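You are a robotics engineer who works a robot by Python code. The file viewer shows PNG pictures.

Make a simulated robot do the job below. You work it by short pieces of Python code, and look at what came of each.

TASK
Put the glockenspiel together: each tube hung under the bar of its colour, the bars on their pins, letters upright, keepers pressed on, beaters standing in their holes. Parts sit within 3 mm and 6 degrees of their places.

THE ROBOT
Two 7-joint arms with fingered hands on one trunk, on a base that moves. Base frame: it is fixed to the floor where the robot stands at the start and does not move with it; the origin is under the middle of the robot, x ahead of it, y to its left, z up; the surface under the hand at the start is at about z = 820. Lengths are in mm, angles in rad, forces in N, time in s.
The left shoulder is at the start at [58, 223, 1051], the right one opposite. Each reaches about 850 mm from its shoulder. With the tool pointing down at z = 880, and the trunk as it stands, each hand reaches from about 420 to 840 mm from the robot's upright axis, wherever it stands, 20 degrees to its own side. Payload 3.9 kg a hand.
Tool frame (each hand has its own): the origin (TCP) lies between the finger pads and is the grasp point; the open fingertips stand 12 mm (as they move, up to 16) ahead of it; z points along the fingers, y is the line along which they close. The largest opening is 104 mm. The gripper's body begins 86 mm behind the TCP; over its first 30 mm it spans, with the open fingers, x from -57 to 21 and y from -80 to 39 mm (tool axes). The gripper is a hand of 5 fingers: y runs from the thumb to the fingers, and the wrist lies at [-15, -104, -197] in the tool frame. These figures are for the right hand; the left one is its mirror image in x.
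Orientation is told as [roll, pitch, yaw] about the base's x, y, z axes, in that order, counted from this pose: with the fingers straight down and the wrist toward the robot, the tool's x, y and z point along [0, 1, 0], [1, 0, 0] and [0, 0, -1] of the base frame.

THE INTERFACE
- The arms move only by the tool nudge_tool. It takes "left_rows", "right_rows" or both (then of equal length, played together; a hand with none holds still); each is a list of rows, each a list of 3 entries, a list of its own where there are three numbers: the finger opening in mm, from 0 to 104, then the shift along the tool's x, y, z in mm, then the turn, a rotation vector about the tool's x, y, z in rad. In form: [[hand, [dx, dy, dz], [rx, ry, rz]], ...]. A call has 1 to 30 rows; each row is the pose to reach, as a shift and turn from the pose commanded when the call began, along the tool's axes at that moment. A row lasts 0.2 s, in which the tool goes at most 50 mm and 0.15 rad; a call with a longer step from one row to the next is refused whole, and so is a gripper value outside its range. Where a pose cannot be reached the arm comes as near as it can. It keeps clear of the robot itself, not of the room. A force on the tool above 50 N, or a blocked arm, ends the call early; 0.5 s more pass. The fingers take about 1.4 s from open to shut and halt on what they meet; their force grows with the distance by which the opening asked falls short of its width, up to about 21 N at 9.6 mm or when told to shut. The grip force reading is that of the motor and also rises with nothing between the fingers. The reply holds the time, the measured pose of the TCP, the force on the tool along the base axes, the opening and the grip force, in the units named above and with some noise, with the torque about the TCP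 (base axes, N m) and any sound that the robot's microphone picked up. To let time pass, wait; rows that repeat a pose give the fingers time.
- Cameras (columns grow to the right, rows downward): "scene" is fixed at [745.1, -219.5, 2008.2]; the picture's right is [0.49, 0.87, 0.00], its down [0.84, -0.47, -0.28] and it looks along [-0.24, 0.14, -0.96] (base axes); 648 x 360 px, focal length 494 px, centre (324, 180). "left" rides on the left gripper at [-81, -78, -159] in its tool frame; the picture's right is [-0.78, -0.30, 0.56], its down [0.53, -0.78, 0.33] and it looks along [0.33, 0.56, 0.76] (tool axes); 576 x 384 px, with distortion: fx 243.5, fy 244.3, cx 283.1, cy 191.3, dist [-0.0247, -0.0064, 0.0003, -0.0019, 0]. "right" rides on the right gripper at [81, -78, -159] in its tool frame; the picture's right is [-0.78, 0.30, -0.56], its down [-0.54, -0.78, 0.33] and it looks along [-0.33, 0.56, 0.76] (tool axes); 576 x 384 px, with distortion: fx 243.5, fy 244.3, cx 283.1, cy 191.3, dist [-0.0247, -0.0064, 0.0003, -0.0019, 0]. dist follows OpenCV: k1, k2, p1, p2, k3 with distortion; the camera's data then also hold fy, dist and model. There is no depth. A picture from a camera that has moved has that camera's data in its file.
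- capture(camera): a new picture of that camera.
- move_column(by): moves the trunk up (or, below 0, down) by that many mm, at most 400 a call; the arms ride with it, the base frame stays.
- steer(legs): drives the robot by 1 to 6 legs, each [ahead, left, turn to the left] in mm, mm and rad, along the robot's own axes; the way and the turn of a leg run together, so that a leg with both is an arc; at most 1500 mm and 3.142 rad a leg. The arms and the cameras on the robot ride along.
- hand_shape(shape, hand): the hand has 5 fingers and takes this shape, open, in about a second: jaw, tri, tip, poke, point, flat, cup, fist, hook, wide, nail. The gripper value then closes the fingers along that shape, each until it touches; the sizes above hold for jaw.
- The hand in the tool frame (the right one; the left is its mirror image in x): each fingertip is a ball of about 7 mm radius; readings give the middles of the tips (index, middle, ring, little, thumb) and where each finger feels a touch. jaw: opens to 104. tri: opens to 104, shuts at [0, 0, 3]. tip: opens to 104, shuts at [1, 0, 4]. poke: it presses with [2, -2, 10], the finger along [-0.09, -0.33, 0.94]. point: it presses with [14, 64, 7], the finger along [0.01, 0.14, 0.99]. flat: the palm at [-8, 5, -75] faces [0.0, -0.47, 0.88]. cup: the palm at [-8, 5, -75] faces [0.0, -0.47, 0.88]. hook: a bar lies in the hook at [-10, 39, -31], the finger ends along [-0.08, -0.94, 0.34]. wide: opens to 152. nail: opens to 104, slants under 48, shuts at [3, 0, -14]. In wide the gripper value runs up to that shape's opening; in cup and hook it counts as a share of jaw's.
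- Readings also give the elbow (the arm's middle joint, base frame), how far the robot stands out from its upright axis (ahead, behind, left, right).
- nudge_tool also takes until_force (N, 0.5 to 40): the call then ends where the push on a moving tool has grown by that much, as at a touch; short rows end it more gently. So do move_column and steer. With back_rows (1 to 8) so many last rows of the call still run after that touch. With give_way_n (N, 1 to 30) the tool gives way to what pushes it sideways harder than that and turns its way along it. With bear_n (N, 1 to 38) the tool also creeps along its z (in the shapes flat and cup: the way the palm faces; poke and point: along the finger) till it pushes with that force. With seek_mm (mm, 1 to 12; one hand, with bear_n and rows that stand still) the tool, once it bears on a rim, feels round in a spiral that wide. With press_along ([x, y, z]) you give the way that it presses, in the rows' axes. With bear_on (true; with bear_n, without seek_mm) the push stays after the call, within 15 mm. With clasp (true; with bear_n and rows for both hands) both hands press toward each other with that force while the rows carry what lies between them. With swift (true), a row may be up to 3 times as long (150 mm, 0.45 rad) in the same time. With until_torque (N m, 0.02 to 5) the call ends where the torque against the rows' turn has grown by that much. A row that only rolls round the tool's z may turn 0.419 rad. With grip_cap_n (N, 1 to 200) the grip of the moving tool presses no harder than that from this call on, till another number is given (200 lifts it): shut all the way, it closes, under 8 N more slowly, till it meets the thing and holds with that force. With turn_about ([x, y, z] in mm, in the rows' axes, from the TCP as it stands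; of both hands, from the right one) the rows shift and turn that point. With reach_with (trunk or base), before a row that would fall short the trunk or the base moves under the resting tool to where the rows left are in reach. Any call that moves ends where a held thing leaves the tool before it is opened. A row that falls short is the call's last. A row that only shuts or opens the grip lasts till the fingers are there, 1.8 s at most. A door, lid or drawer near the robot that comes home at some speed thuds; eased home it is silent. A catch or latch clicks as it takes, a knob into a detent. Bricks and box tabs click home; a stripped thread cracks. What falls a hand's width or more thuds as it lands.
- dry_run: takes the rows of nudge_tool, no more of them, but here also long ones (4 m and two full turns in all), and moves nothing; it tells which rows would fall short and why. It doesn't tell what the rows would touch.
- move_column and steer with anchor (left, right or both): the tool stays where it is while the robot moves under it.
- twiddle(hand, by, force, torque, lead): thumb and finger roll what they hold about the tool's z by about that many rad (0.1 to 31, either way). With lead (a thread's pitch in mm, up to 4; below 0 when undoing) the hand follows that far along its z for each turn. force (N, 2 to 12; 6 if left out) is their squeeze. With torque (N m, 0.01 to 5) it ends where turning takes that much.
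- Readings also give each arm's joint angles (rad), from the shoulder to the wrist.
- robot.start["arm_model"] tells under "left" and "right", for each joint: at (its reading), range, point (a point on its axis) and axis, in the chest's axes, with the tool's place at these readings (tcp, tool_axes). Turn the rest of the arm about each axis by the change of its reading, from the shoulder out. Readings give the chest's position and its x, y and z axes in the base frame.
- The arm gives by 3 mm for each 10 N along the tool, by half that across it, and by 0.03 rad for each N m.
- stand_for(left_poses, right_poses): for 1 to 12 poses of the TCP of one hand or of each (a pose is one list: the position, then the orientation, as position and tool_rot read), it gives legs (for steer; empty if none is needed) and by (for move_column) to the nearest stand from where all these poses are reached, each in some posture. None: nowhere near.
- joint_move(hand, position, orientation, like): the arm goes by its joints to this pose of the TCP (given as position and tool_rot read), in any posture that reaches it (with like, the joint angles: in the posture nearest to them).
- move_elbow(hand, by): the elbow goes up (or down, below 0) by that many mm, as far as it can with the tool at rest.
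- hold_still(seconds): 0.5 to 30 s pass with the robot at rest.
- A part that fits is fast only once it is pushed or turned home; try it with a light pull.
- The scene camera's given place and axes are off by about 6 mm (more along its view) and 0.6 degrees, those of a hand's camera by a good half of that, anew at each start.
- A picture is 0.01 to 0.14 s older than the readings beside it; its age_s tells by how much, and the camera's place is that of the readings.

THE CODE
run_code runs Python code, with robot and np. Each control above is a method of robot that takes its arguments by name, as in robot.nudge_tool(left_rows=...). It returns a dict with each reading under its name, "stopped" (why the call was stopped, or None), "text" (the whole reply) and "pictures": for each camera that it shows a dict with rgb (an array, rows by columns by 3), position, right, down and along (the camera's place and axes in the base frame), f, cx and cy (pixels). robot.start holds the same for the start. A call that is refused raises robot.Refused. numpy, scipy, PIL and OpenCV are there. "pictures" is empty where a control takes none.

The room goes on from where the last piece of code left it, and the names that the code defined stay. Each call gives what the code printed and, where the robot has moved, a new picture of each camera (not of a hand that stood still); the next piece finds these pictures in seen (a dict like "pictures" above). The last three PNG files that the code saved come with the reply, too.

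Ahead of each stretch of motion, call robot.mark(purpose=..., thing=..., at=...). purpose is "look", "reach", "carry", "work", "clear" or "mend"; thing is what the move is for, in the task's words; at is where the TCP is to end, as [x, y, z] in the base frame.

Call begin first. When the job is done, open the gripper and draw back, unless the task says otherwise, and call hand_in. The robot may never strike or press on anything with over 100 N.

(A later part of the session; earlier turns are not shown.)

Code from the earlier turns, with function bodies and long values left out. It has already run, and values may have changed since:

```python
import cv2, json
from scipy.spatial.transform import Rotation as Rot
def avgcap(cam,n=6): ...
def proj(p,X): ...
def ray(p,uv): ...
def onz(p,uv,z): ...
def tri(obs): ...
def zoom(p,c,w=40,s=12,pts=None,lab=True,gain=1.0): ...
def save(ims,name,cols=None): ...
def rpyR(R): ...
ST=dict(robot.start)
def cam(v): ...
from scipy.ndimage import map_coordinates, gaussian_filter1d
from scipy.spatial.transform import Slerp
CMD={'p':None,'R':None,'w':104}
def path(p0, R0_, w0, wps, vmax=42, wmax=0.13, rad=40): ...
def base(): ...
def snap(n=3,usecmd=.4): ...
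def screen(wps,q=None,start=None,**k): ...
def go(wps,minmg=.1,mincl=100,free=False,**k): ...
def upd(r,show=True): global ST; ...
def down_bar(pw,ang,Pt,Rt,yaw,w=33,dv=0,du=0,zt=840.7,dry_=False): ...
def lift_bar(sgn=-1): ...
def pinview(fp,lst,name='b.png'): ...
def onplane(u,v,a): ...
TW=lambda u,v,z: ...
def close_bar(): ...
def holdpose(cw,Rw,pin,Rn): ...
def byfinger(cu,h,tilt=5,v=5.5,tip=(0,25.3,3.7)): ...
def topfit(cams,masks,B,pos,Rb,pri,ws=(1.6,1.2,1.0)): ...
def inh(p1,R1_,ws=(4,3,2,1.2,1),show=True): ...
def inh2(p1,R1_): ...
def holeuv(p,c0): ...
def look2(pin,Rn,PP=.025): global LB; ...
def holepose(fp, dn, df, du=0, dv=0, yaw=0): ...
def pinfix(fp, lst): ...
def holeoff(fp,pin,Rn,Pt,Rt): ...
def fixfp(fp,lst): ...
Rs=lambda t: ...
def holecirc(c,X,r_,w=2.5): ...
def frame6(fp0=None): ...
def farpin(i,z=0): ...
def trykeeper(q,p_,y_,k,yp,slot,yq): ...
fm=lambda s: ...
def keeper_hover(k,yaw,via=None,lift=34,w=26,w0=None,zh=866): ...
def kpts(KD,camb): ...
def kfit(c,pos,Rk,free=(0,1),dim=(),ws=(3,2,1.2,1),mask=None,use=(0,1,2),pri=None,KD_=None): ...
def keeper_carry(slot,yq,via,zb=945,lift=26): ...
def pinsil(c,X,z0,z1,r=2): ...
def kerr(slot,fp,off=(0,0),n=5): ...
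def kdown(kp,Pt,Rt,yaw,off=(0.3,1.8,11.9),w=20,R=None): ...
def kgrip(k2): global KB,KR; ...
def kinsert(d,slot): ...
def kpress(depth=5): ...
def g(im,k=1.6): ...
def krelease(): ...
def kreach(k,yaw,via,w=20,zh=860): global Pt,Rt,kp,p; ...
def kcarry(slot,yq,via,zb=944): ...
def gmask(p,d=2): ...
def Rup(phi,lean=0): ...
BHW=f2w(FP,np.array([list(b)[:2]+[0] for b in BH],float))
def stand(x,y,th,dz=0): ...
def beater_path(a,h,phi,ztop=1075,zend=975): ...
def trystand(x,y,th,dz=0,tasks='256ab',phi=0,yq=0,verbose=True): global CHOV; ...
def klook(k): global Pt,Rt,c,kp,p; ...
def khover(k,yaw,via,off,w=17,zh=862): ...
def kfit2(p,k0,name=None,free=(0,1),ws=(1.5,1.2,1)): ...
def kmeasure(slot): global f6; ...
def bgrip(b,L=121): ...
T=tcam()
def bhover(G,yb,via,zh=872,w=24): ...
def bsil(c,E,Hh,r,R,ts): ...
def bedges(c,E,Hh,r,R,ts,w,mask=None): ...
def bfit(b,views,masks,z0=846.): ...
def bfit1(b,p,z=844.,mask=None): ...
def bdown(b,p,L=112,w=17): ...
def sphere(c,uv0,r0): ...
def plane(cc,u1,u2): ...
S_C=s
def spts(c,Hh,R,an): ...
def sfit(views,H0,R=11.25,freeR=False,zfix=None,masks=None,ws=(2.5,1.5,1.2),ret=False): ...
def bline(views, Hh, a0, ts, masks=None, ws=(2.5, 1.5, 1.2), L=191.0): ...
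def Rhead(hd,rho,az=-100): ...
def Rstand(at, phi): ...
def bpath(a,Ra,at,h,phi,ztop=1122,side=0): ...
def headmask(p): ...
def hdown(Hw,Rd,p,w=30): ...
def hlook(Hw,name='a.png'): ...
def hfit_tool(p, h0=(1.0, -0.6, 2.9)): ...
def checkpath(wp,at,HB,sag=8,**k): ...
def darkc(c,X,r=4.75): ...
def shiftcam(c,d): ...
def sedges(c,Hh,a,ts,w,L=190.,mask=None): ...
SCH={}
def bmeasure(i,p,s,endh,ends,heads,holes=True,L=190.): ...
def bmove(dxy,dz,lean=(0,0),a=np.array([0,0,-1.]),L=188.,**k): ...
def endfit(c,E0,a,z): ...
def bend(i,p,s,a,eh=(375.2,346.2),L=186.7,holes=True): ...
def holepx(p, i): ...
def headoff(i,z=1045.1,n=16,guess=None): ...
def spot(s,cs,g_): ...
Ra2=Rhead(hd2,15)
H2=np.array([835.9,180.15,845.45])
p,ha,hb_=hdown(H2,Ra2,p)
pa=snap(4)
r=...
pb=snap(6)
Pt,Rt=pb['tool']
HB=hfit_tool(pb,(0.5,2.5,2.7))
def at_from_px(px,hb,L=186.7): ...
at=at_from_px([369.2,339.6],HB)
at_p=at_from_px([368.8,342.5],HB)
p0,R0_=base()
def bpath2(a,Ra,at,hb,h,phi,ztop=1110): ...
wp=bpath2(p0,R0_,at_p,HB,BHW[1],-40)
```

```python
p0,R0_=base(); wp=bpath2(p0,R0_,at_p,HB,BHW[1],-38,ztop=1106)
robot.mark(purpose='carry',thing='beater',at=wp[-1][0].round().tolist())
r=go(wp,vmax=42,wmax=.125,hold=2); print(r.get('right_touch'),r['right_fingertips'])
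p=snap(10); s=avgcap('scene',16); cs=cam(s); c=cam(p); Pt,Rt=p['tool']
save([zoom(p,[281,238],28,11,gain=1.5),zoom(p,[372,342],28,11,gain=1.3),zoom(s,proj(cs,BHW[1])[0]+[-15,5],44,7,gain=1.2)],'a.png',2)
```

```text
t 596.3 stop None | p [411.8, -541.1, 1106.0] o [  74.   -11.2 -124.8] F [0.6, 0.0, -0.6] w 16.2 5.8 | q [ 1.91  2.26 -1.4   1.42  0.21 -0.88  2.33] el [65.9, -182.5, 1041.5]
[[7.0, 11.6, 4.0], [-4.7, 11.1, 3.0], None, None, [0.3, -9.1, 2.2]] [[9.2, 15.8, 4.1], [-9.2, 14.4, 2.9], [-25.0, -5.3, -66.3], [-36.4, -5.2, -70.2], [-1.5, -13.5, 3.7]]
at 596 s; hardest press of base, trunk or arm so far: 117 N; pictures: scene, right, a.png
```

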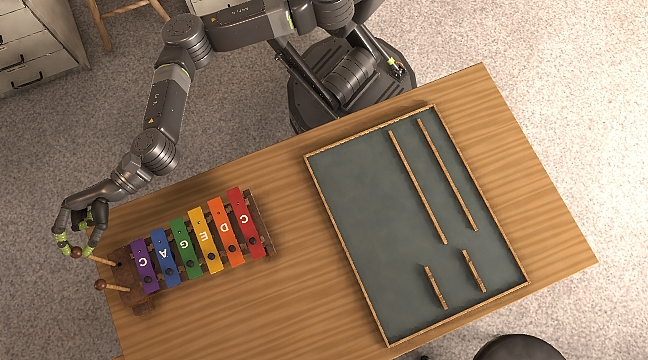

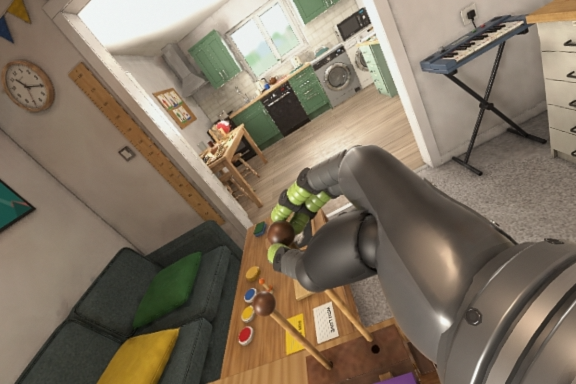

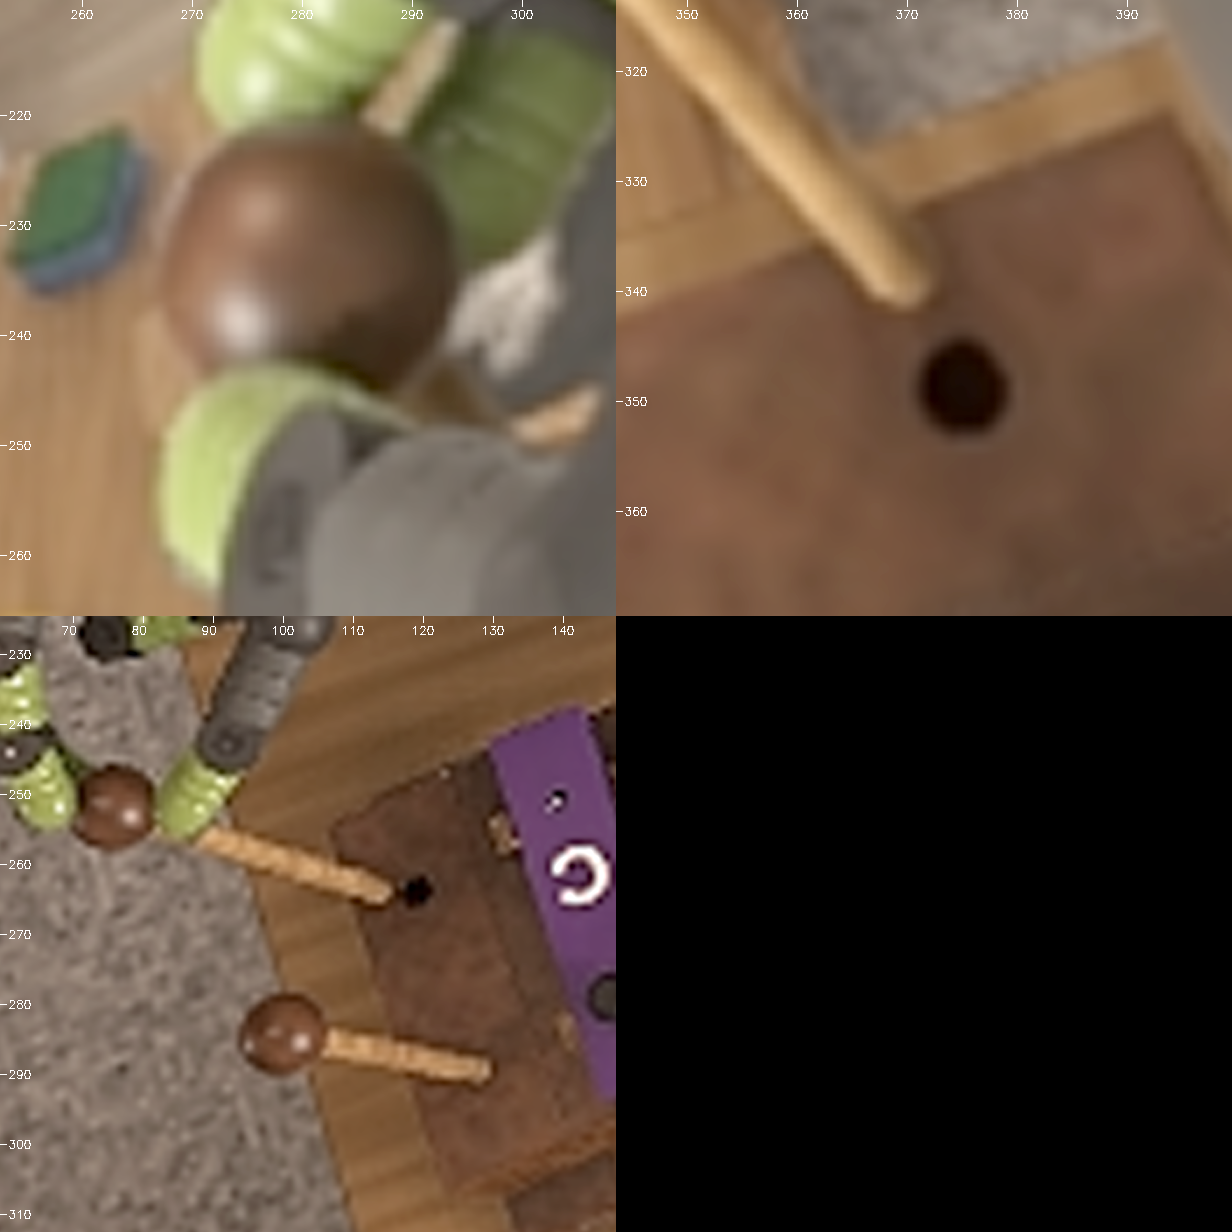

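```python
Xs,rs,ns=darkc(cam(S_C),BHW[1]); Xs2,_,_=darkc(cs,BHW[1]); print((Xs-BHW[1]).round(2),(Xs2-BHW[1]).round(2)); SCH['ds',1]=BHW[1]-(Xs+Xs2)/2
Xh,rh,nh=darkc(c,onz(c,[375,348.7],905.4)[0]); SCH['dh']=BHW[1]-Xh; print(SCH['dh'],rh)
hb=hfit_tool(p,(1.2,1.8,2.9)); Hh=Pt+Rt@hb; css=shiftcam(cs,SCH['ds',1]); hs=onz(css,[75.9,251.9],Hh[2])[0]; print('head-hole',(Hh-BHW[1]).round(2),(hs-BHW[1]).round(2))
def btri(i,e1,e2,p,s):
    X=BHW[i]; c=shiftcam(cam(p),SCH['dh']); cs=shiftcam(cam(s),SCH['ds',i]); E,res=tri([(c,proj(c,X+e1)[0]),(cs,proj(cs,X+e2)[0])]); print('triangulated',(E-X).round(2)); return E-X
e1,e2=bend(1,p,s,np.array([0,-.02,-1]),eh=(368.8,337.8),holes=False); et=btri(1,e1,e2,p,s)
```

```text
[-0.43  0.33  0.  ] [-0.53  0.44  0.  ]
[ 1.28958628 -1.73711525  0.        ] 4.758619884290718
head in tool [1.09 2.35] 0.48 30
head-hole [  0.94   0.91 201.27] [  1.74  -0.54 201.27]
end - hole: hand [-1.19 -5.62 14.57] 10 26 scene [-1.95 -5.99 14.57] 13 35 end px [369.36 337.81]
triangulated [-1.47 -5.4  15.53]
at 596 s; hardest press of base, trunk or arm so far: 117 N; pictures: a.png
```

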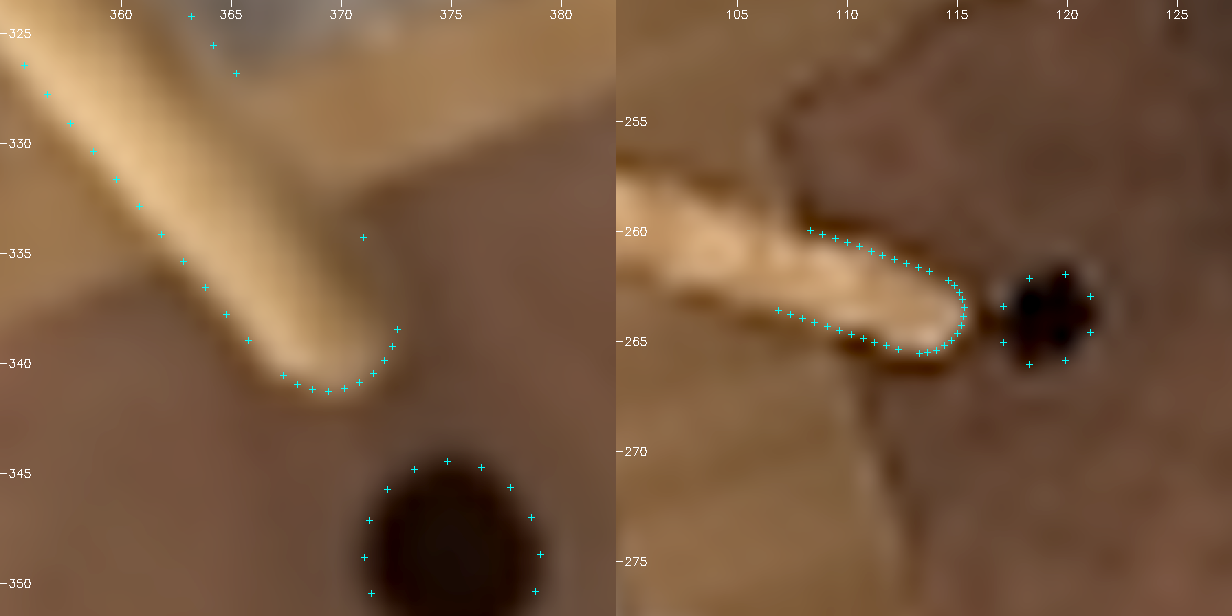

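```python
r=bmove([1.5,5.5],-9.5,lean=(-.86,-1.75),a=np.array([-.015,-.03,-1]),L=187,hold=2,vmax=3.5); print(r.get('right_touch'))
p=snap(10); s=avgcap('scene',20)
e1,e2=bend(1,p,s,np.array([0,0,-1.]),eh=(369.3,337.8)); et=btri(1,e1,e2,p,s)
```

```text
t 597.8 stop None | p [408.8, -542.7, 1097.0] o [  73.7   -9.2 -124.8] F [0.0, -0.2, -0.8] w 16.3 6.6 | q [ 1.92  2.26 -1.41  1.42  0.24 -0.89  2.34] el [66.2, -183.8, 1038.1]
[[8.1, 12.4, 4.1], [-5.0, 11.8, 3.2], None, None, [2.0, -7.6, 2.6]]
dh [ 1.28 -1.92  0.  ] 4.37 28
end - hole: hand [-0.47  1.11  5.33] 2 6 scene [0.42 3.97 5.33] 11 33 end px [369.99 338.86]
triangulated [-0.1   2.86  5.98]
at 598 s; hardest press of base, trunk or arm so far: 117 N; pictures: scene, right, a.png
```

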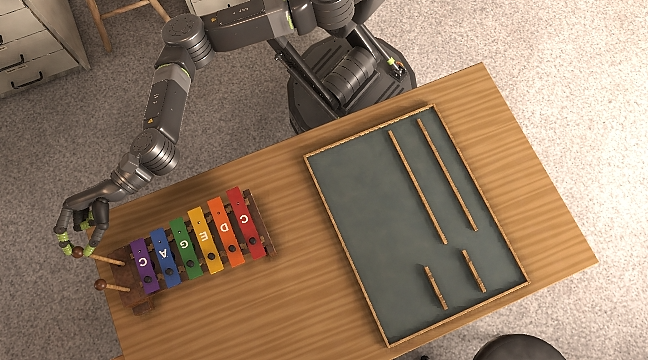

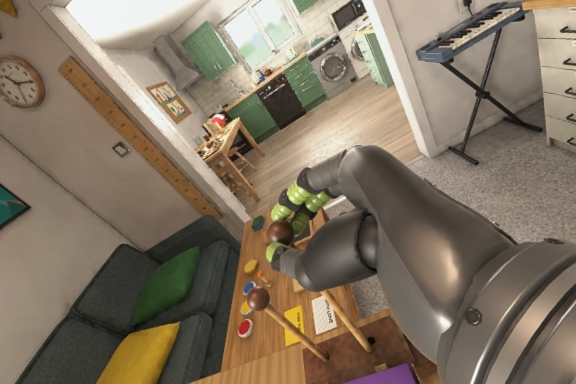

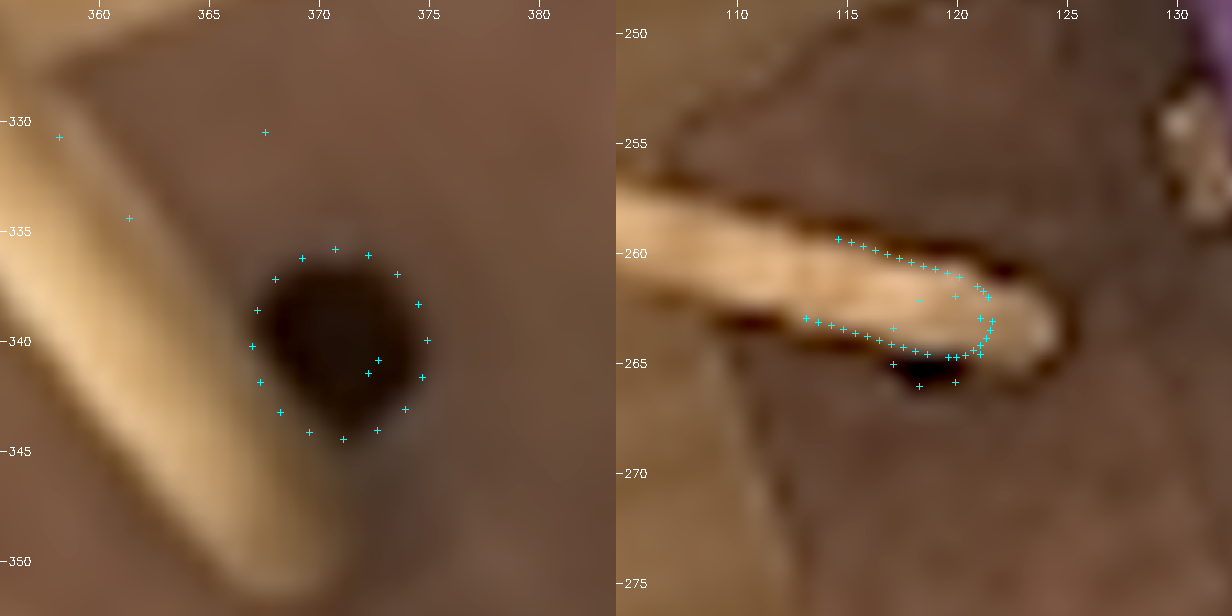

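```python
p2=snap(8); s=avgcap('scene',16); print(np.abs(p2['rgb'][320:360,350:385].astype(float)-p['rgb'][320:360,350:385]).mean(),ST['right_fingertips']); p=p2; Pt,Rt=p['tool']
hb=hfit_tool(p,hb); e1,e2=bend(1,p,s,np.array([0,.06,-1.]),eh=(368,348.3)); et=btri(1,e1,e2,p,s)
Hh=Pt+Rt@hb; print('head-hole',(Hh-BHW[1]).round(2))
save([zoom(p,[281,238],28,11,gain=1.5),zoom(s,[80,252],14,22,gain=1.2,pts=proj(shiftcam(cam(s),SCH['ds',1]),np.r_[BHW[1][:2],Hh[2]]))],'b.png',2)
```

```text
3.599285714285714 [[9.0, 17.1, 3.9], [-9.2, 14.4, 2.9], [-25.0, -5.3, -66.3], [-36.4, -5.2, -70.2], [1.2, -13.0, 2.6]]
head in tool [1.58 2.21] 0.43 30
dh [ 1.27 -1.93  0.  ] 4.39 28
end - hole: hand [4.95 9.06 5.77] 10 32 scene [4.27 9.24 5.77] 13 35 end px [368.52 347.68]
triangulated [4.69 9.67 7.09]
head-hole [ -0.93   0.63 192.47]
at 598 s; hardest press of base, trunk or arm so far: 117 N; pictures: a.png, b.png
```

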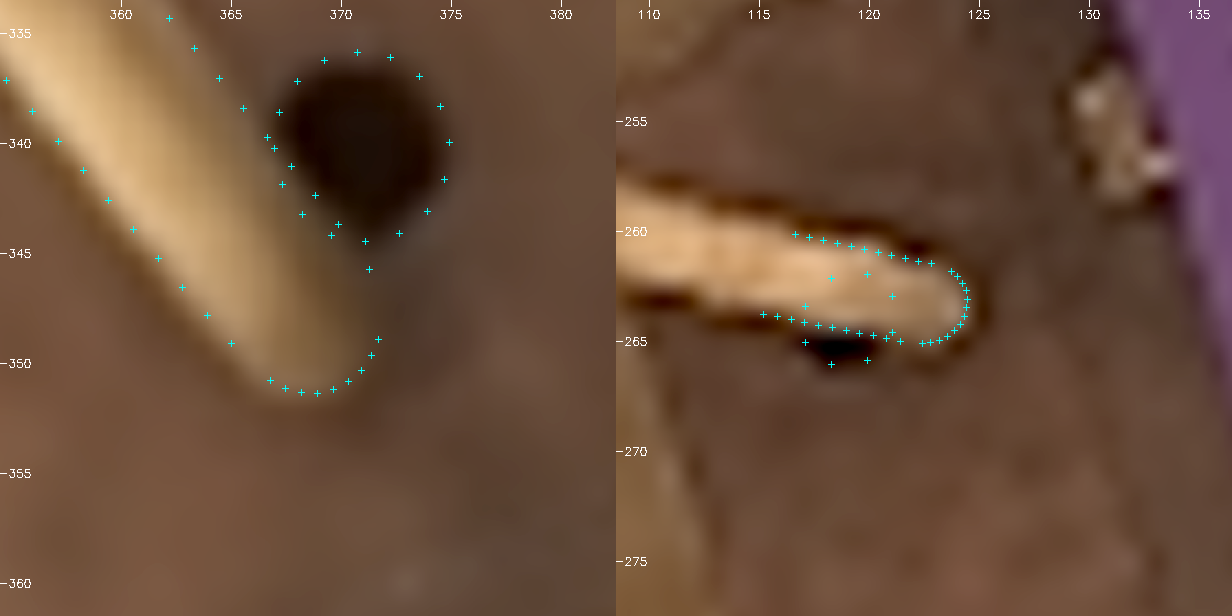

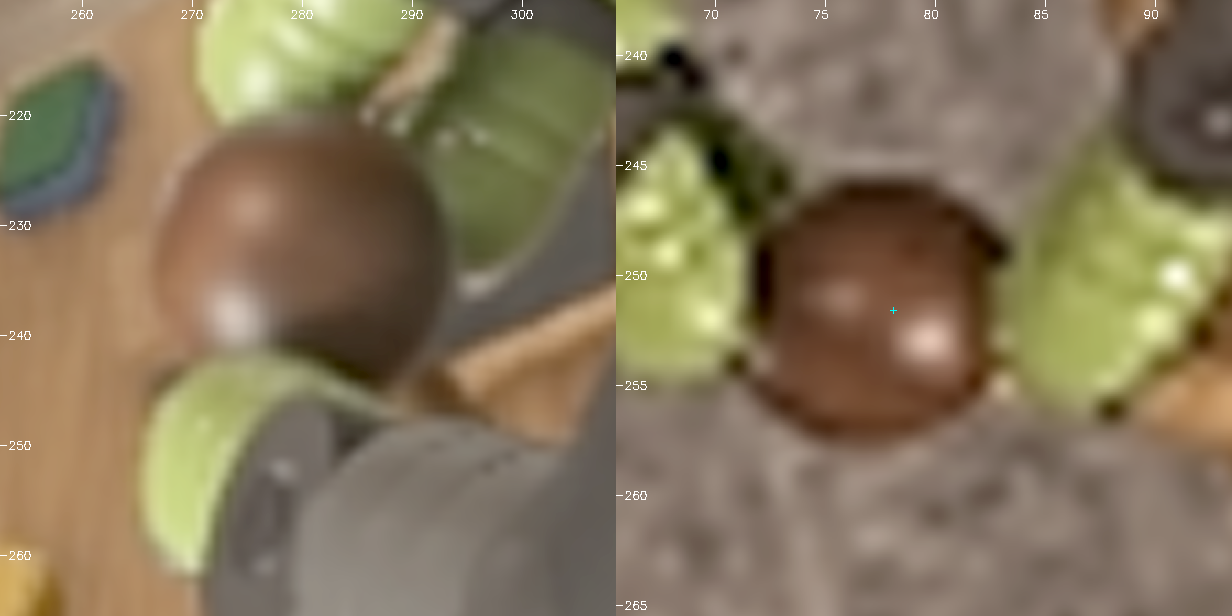

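```python
r=bmove([-4.7,-9.5],-1,lean=(1.65,3.05),a=np.array([.029,.053,-1]),L=187,hold=2,vmax=3.5,wmax=.03); print(r.get('right_touch'),r['right_fingertips'])
p=snap(10); s=avgcap('scene',20); Pt,Rt=p['tool']
e1,e2=bend(1,p,s,np.array([0,0,-1.]),eh=(368.5,347.7)); et=btri(1,e1,e2,p,s)
```

```text
t 599.1 stop None | p [410.0, -542.8, 1096.0] o [  73.9  -12.3 -124.9] F [-0.5, 0.1, -0.2] w 17.1 6.6 | q [ 1.93  2.26 -1.44  1.42  0.18 -0.87  2.35] el [66.7, -179.9, 1035.4]
[[7.1, 12.3, 3.4], [-5.1, 11.8, 2.9], None, None, [2.5, -8.2, 1.9]] [[9.0, 17.1, 3.9], [-9.2, 14.4, 2.9], [-25.0, -5.3, -66.3], [-36.4, -5.2, -70.2], [0.3, -14.2, 1.6]]
dh [ 0.83 -1.54  0.  ] 4.7 24
end - hole: hand [ 0.74 -0.32  4.57] 4 16 scene [-2.13 -2.96  4.57] 13 35 end px [368.18 347.69]
triangulated [-0.36 -0.58  7.22]
at 599 s; hardest press of base, trunk or arm so far: 117 N; pictures: scene, right, a.png
```

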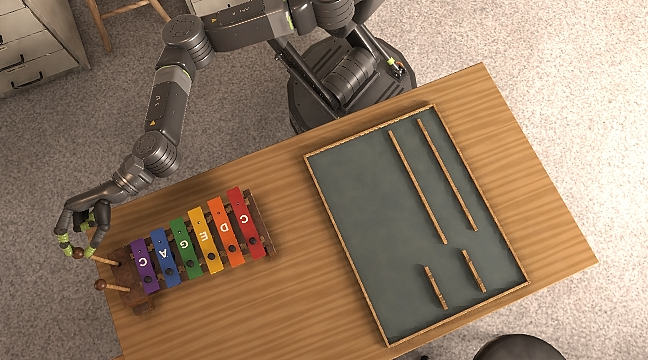

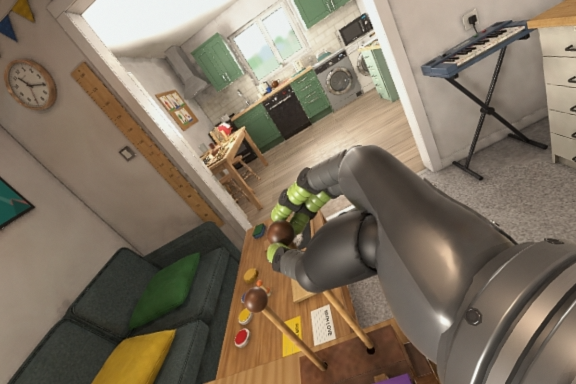

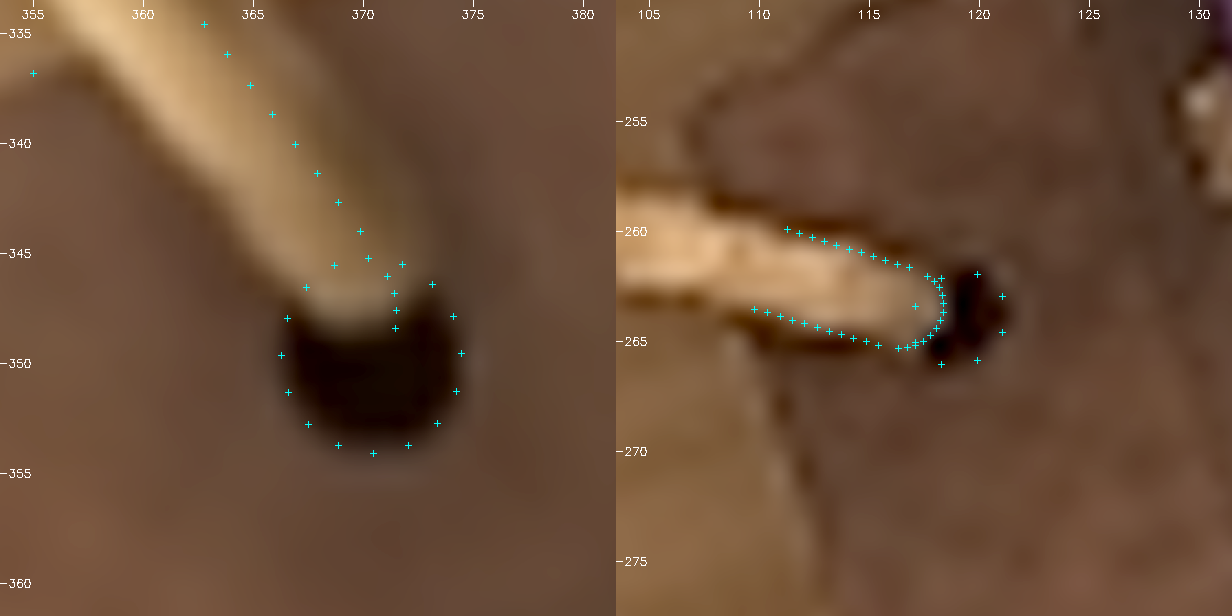

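```python
def findend(p,s,i=1):
    # coarse search along the shaft's bright tip in the hand picture
    c=cam(p); best=None
    for u in np.arange(365,374,1.5):
        for v in np.arange(335,353,1.5):
            z=(p['tool'][0]+p['tool'][1]@hb)[2]-186.7; E0=onz(c,[u,v],z)[0]; a=(E0-(p['tool'][0]+p['tool'][1]@hb))/186.7
            d=c['position']-E0; a0=np.arctan2(d[1],d[0]); an=a0+np.linspace(-1.4,1.4,9); m=np.c_[np.cos(an),np.sin(an),0*an]; n=np.array([-np.sin(a0),np.cos(a0),0]); ts=np.arange(4,24,4.)
            f=lambda r_:proj(c,np.r_[E0+r_*m,E0-np.outer(ts,a)+r_*n,E0-np.outer(ts,a)-r_*n]); im=c['rgb'][...,1].astype(float); gi=lambda q:map_coordinates(im,[q[:,1],q[:,0]],order=1)
            sc=np.clip(gi(f(2.6))-gi(f(5.4)),-30,30).sum()
            if best is None or sc>best[0]: best=(sc,(u,v),a)
    return best[1],best[2]
def bstate(i=1):
    global p,s,Pt,Rt
    p=snap(8); s=avgcap('scene',16); Pt,Rt=p['tool']; eh,a=findend(p,s); e1,e2=bend(i,p,s,a,eh=eh); et=btri(i,e1,e2,p,s); return (et+(e1+e2)/2)/2
d=bstate(); print(d)
r=bmove(-d[:2],-2,hold=3,vmax=3,grip_cap_n=4); print(r.get('right_touch'),r['right_fingertips'])
d=bstate(); print(d)
```

```text
dh [ 0.84 -1.52  0.  ] 4.7 24
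end - hole: hand [-2.16 -2.71  4.57] 13 29 scene [-2.24 -2.87  4.57] 13 35 end px [369.65 344.53]
triangulated [-2.19 -2.79  4.57]
[-2.19459465 -2.7883053   4.56604911]
t 600.6 stop None | p [411.7, -539.7, 1093.2] o [  73.9  -12.3 -124.9] F [0.8, -0.3, 0.6] w 16.6 3.9 | q [ 1.93  2.27 -1.44  1.44  0.17 -0.88  2.36] el [66.3, -181.3, 1033.6]
[[6.2, 11.3, 4.0], [-4.7, 11.0, 3.8], None, None, [1.9, -7.7, 2.4]] [[7.9, 15.9, 4.2], [-8.7, 15.2, 3.9], [-25.3, -4.6, -62.6], [-36.5, -5.8, -68.3], [0.0, -13.9, 3.1]]
dh [ 0.18 -0.73  0.  ] 4.74 24
end - hole: hand [ 2.23 -2.14  2.96] 12 29 scene [ 2.56 -3.05  2.96] 13 35 end px [366.1  342.47]
triangulated [ 2.33 -3.19  1.63]
[ 2.36683325 -2.89357849  2.29448584]
at 601 s; hardest press of base, trunk or arm so far: 117 N; pictures: scene, right, a.png
```

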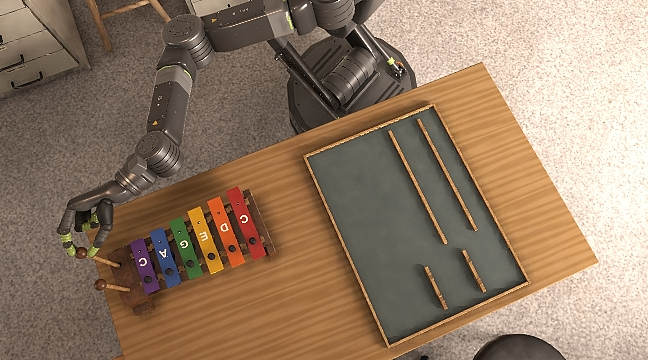

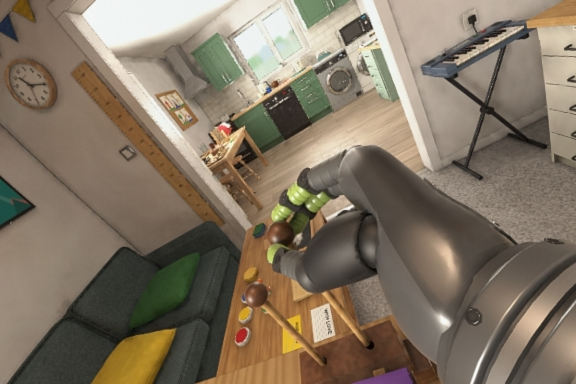

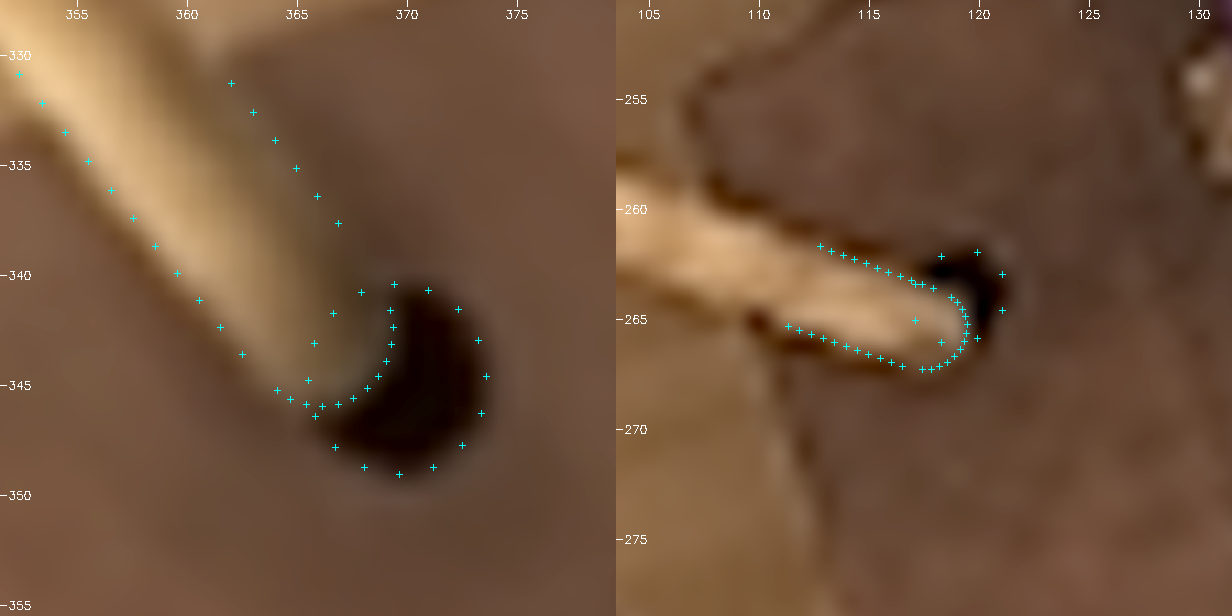

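```python
r=bmove(-d[:2]*.9,0,hold=2,vmax=3); print(r.get('right_touch'),r['right_fingertips'])
d=bstate(); print(d)
if np.hypot(*d[:2])<1.2:
    r=bmove(-d[:2]*.7,-d[2]-8,pre=.12,vmax=2.2,until_force=2.0); print(r.get('right_touch'))
    p=snap(6); s=avgcap('scene',8); hb2=hfit_tool(p,hb); Pt,Rt=p['tool']; print('end z - deck',(Pt+Rt@hb2)[2]-186.7-905.4)
    save([zoom(p,[281,238],28,11,gain=1.5),zoom(p,[366,340],22,14,gain=1.3),zoom(s,[100,260],28,11,gain=1.2)],'b.png',2)
```

```text
t 601.7 stop None | p [410.9, -537.1, 1093.2] o [  73.9  -12.3 -124.9] F [0.4, 0.2, 0.0] w 16.6 4.1 | q [ 1.94  2.27 -1.45  1.45  0.16 -0.88  2.36] el [66.2, -179.5, 1032.2]
[[6.5, 11.9, 3.1], [-4.9, 11.6, 4.0], None, None, [2.0, -7.7, 3.2]] [[7.9, 15.9, 4.2], [-8.7, 15.2, 3.9], [-25.3, -4.6, -62.6], [-36.5, -5.8, -68.3], [0.0, -13.9, 3.1]]
dh [ 1.12 -1.82  0.  ] 4.77 26
end - hole: hand [ 1.45 -0.74  2.16] 13 31 scene [ 1.48 -1.79  2.16] 13 35 end px [366.12 342.42]
triangulated [ 1.43 -1.71  1.19]
[ 1.44591434 -1.48752635  1.67460227]
at 602 s; hardest press of base, trunk or arm so far: 117 N; pictures: scene, a.png
```

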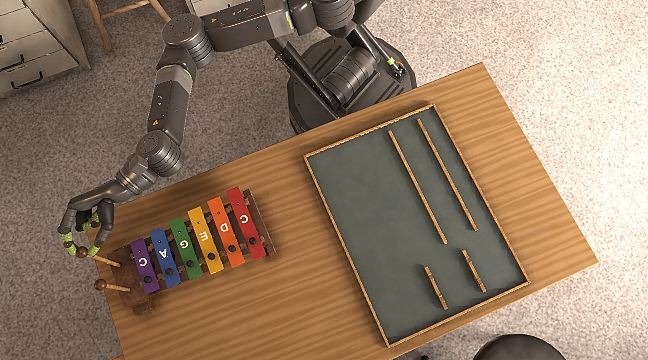

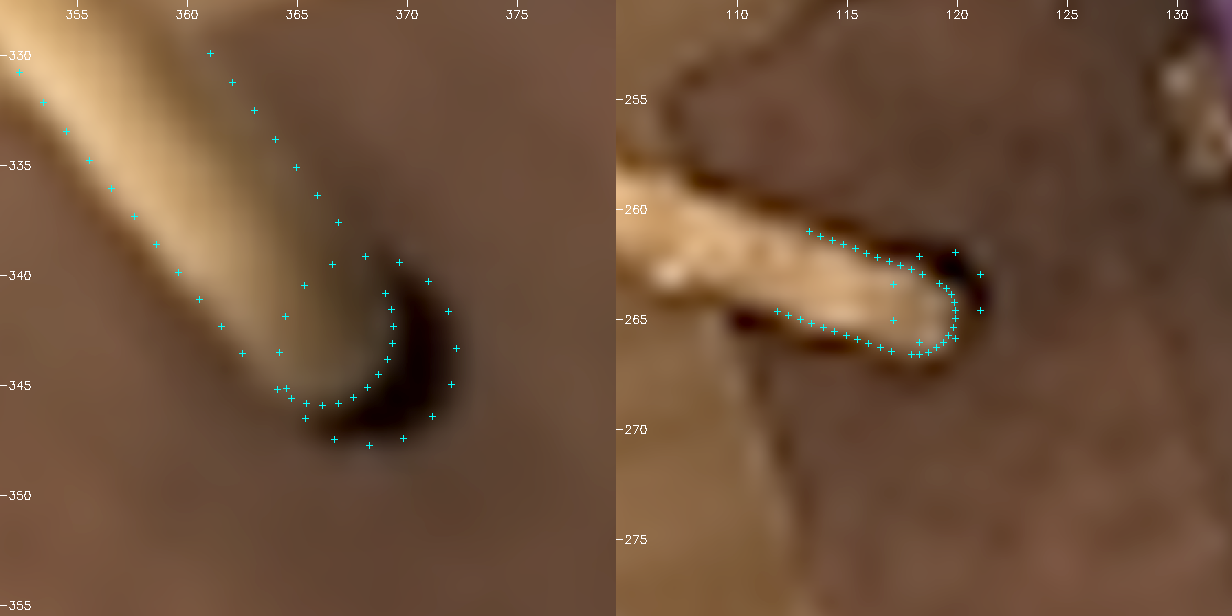

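```python
r=bmove(-d[:2],0,hold=2,vmax=3); print(r.get('right_touch'))
d=bstate(); print(d)
if np.hypot(*d[:2])<1.1:
    r=bmove(-d[:2]*.7,-d[2]-7,pre=.12,vmax=2.0,until_force=2.0); print(r.get('right_touch'))
    p=snap(6); s=avgcap('scene',8); hb2=hfit_tool(p,hb); Pt,Rt=p['tool']; print('end z - deck',(Pt+Rt@hb2)[2]-186.7-905.4)
    save([zoom(p,[281,238],28,11,gain=1.5),zoom(p,[366,340],22,14,gain=1.3),zoom(s,[100,260],28,11,gain=1.2)],'b.png',2)
```

```text
t 602.6 stop None | p [407.3, -535.4, 1093.8] o [  73.9  -12.3 -124.9] F [-0.4, -0.7, -1.3] w 16.6 3.6 | q [ 1.93  2.28 -1.44  1.46  0.17 -0.89  2.36] el [61.5, -183.4, 1033.2]
[[6.9, 12.3, 4.0], [-4.7, 11.1, 3.8], None, None, [2.5, -8.0, 2.9]]
dh [ 1.1  -1.52  0.  ] 5.26 24
end - hole: hand [-0.73  1.03  2.94] 12 30 scene [-0.75  0.29  2.94] 13 35 end px [366.   342.37]
triangulated [-0.75  0.38  2.33]
[-0.74662797  0.51873185  2.63500809]
t 604.5 stop None | p [409.0, -537.8, 1083.7] o [  73.9  -12.3 -124.9] F [-0.3, 0.0, -0.5] w 16.6 4.5 | q [ 1.96  2.29 -1.48  1.46  0.14 -0.88  2.38] el [63.9, -180.5, 1028.7]
[[7.0, 11.9, 4.6], [-4.9, 10.9, 3.6], None, None, [1.9, -7.8, 4.1]]
head in tool [1.11 2.09] 0.44 30
end z - deck -7.96263284498184
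at 605 s; hardest press of base, trunk or arm so far: 117 N; pictures: scene, right, a.png, b.png
```

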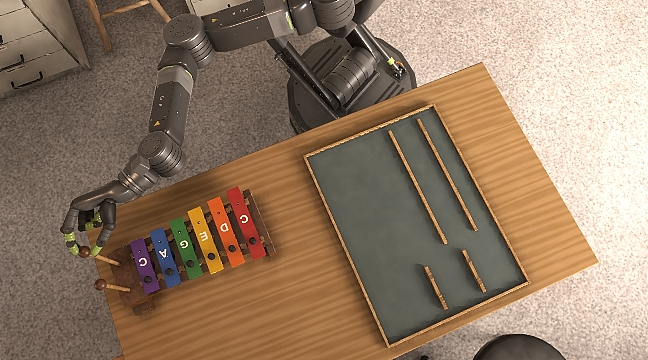

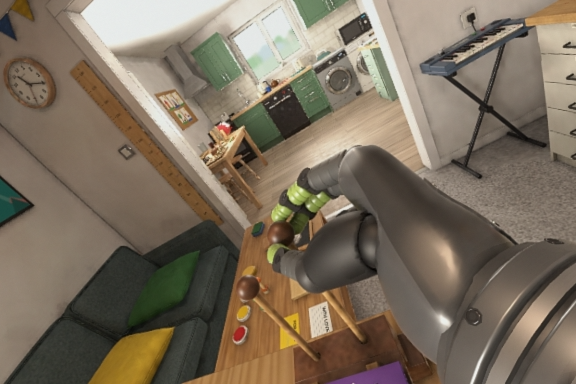

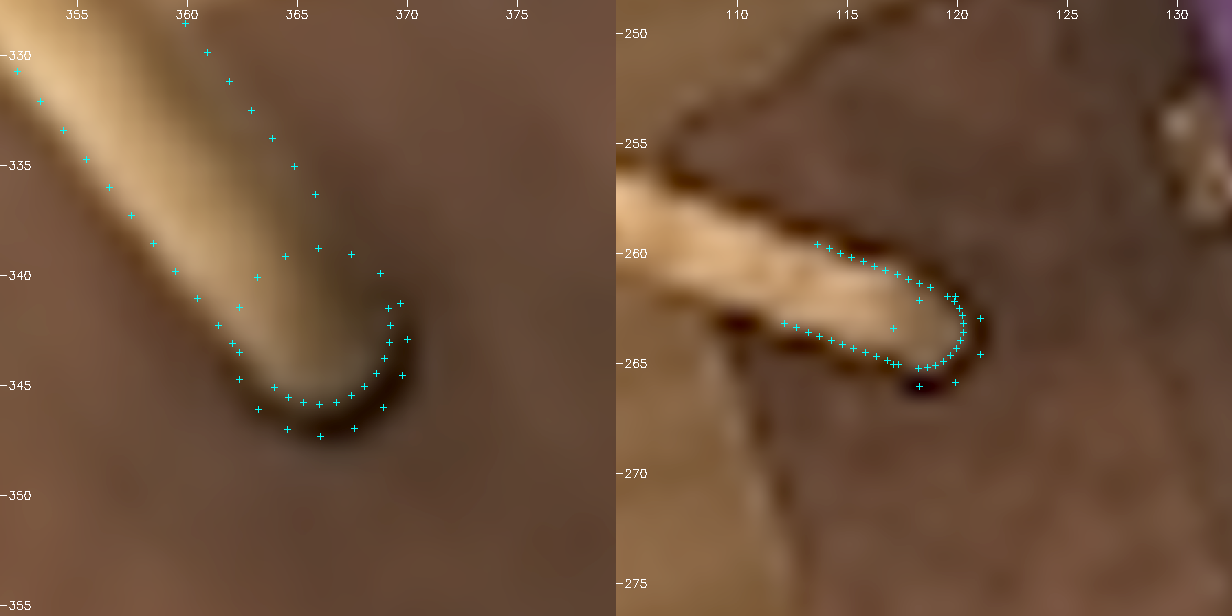

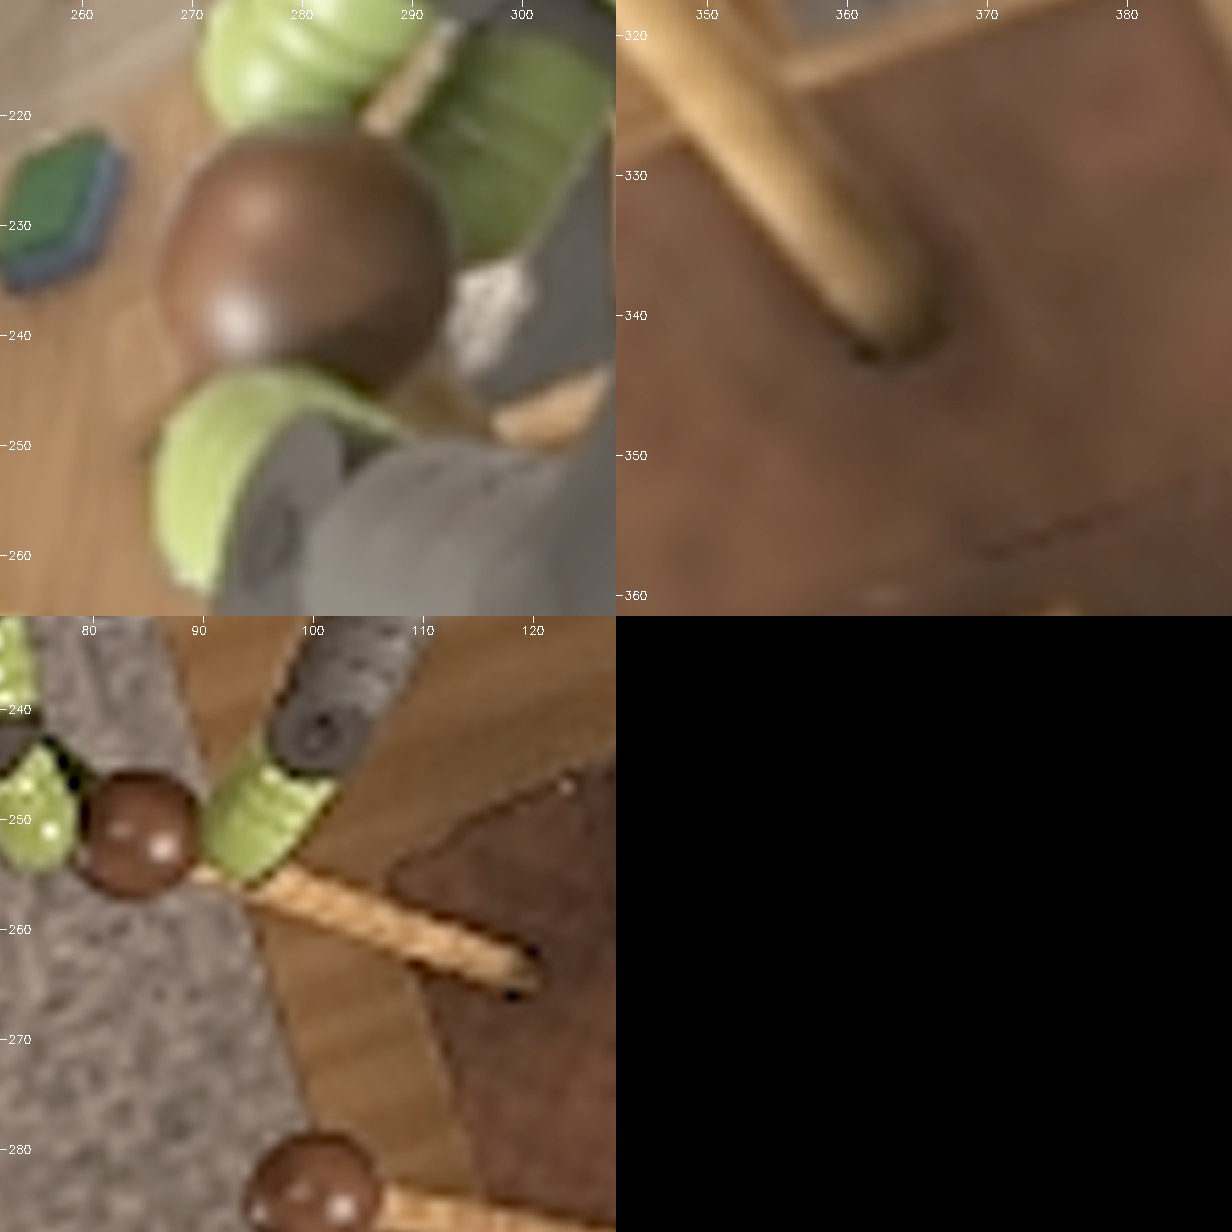

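```python
css=shiftcam(cam(s),SCH['ds',1]); Hh=Pt+Rt@hb2; hs=onz(css,[84.3,251.4],Hh[2])[0]; print((Hh-BHW[1]).round(2),(hs-BHW[1]).round(2)); off=((Hh+hs)/2-BHW[1])[:2]
p0,R0_=base(); piv=BHW[1].copy(); l=-off/179; dR=Rot.from_rotvec([-l[1],l[0],0]).as_matrix(); p1=piv+dR@(p0-piv); R1=dR@R0_; dz=1046.6-Hh[2]; print(p1-p0,dz)
wp=[(p1+[0,0,-9],R1,0),(p1+[0,0,dz+3],R1,0),(p1+[0,0,dz],R1,0)]; print(fm(screen(wp)))
r=go(wp,vmax=4,rad=2,wmax=.015,hold=2); print(r.get('right_touch'))
p=snap(8); s=avgcap('scene',16); hb2=hfit_tool(p,hb2); Pt,Rt=p['tool']; Hh=Pt+Rt@hb2; css=shiftcam(cam(s),SCH['ds',1]); print((Hh-BHW[1]).round(2))
h1=sfit([cam(p)],BHW[0]+[0,0,139.7]); print('first beater head by hand cam',(h1[:3]-BHW[0]).round(2))
save([zoom(p,[281,238],28,11,gain=1.5),zoom(s,[100,262],28,11,gain=1.2,pts=proj(css,np.array([BHW[1]+[0,0,h] for h in (0,40,80,Hh[2]-905.4)])))],'a.png',2)
```

```text
[ -0.79   6.44 178.74] [  0.25   5.29 178.74]
[ 0.26743633 -5.85662587  0.24794175] -37.53736715501827
342/174/0.28(j2)
t 607.4 stop None | p [409.7, -543.4, 1046.9] o [  73.1  -11.1 -124.5] F [-0.5, 0.0, 0.0] w 17.0 3.4 | q [ 1.97  2.29 -1.55  1.43  0.12 -0.84  2.45] el [62.1, -179.1, 1021.6]
[[7.6, 11.4, 3.9], [-5.5, 9.3, 2.9], None, None, [1.6, -9.5, 2.6]]
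head in tool [2.03 1.69] 0.3 29
[  0.75   0.28 142.89]
[ 467.04 -546.38 1047.05   11.25] 0.13 [28]
first beater head by hand cam [ -2.52   5.85 141.65]
at 607 s; hardest press of base, trunk or arm so far: 117 N; pictures: scene, right, a.png
```

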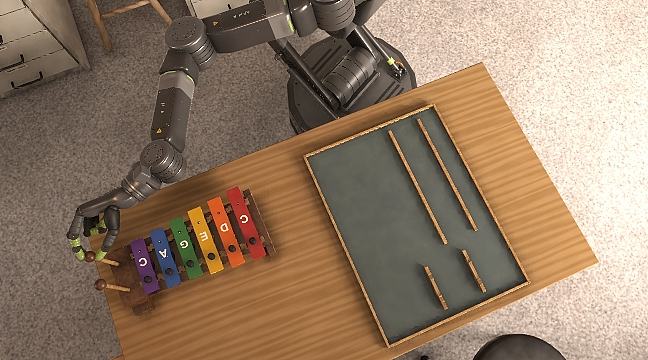

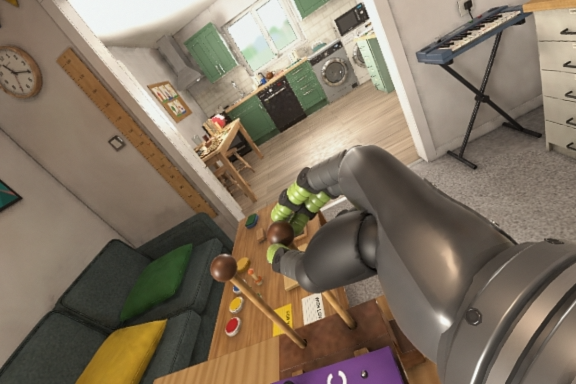

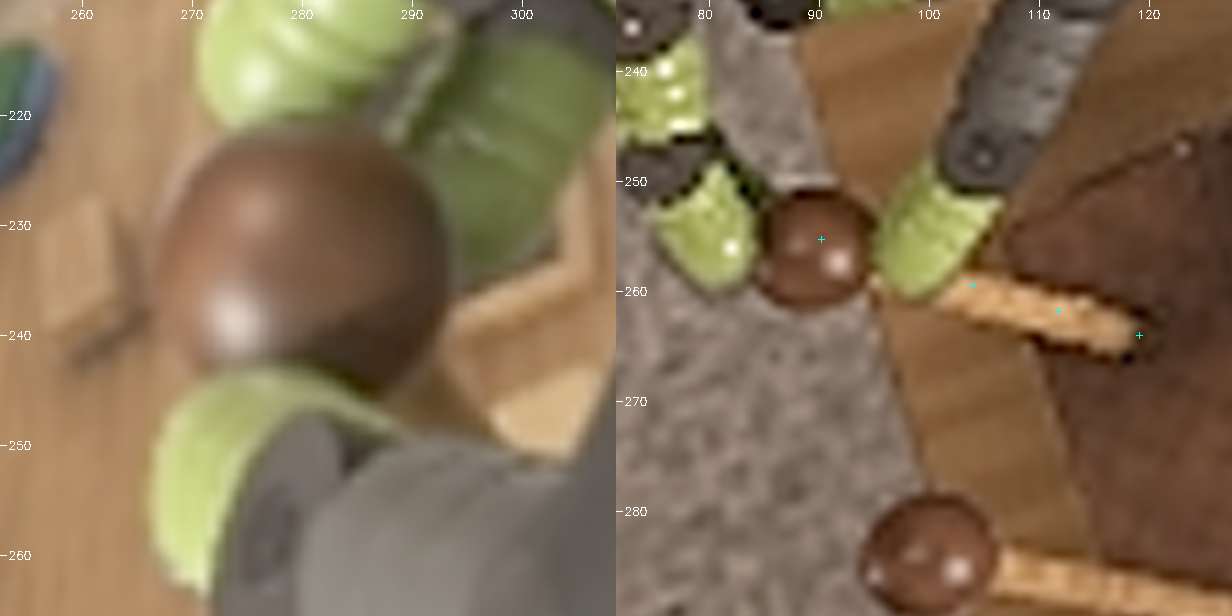

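```python
s=avgcap('scene',24); css=shiftcam(cam(s),SCH['ds',1]); an=np.linspace(0,2*np.pi,12,endpoint=False); ring=lambda X:X+4.7*np.c_[np.cos(an),np.sin(an),0*an]
c=shiftcam(cam(p),SCH['dh'])
save([zoom(S_C,[122,272],26,12,gain=1.5),zoom(s,[122,272],26,12,gain=1.5,pts=proj(css,np.r_[ring(BHW[0]),ring(BHW[1])])),zoom(p,[330,330],36,9,gain=1.4,pts=proj(c,np.r_[ring(BHW[0]),ring(BHW[1])]))],'a.png',2)
def shift_between(A,B,box):
    x0,y0,x1,y1=box; a=cv2.cvtColor(A['rgb'],cv2.COLOR_RGB2GRAY).astype(np.float32)[y0:y1,x0:x1]; b=cv2.cvtColor(B['rgb'],cv2.COLOR_RGB2GRAY).astype(np.float32)[y0:y1,x0:x1]
    W=np.eye(2,3,dtype=np.float32); cc,W=cv2.findTransformECC(a,b,W,cv2.MOTION_TRANSLATION,(3,100,1e-6),None,1); return W[:,2].round(2),round(cc,3)
print(shift_between(S_C,s,(132,248,175,298)),shift_between(S_C,s,(205,215,275,275)),shift_between(S_C,s,(300,150,400,350)))
```

```text
(array([-0.01,  0.  ], dtype=float32), 0.994) (array([0.  , 0.03], dtype=float32), 0.991) (array([-0.01, -0.02], dtype=float32), 0.762)
at 607 s; hardest press of base, trunk or arm so far: 117 N; pictures: a.png
```

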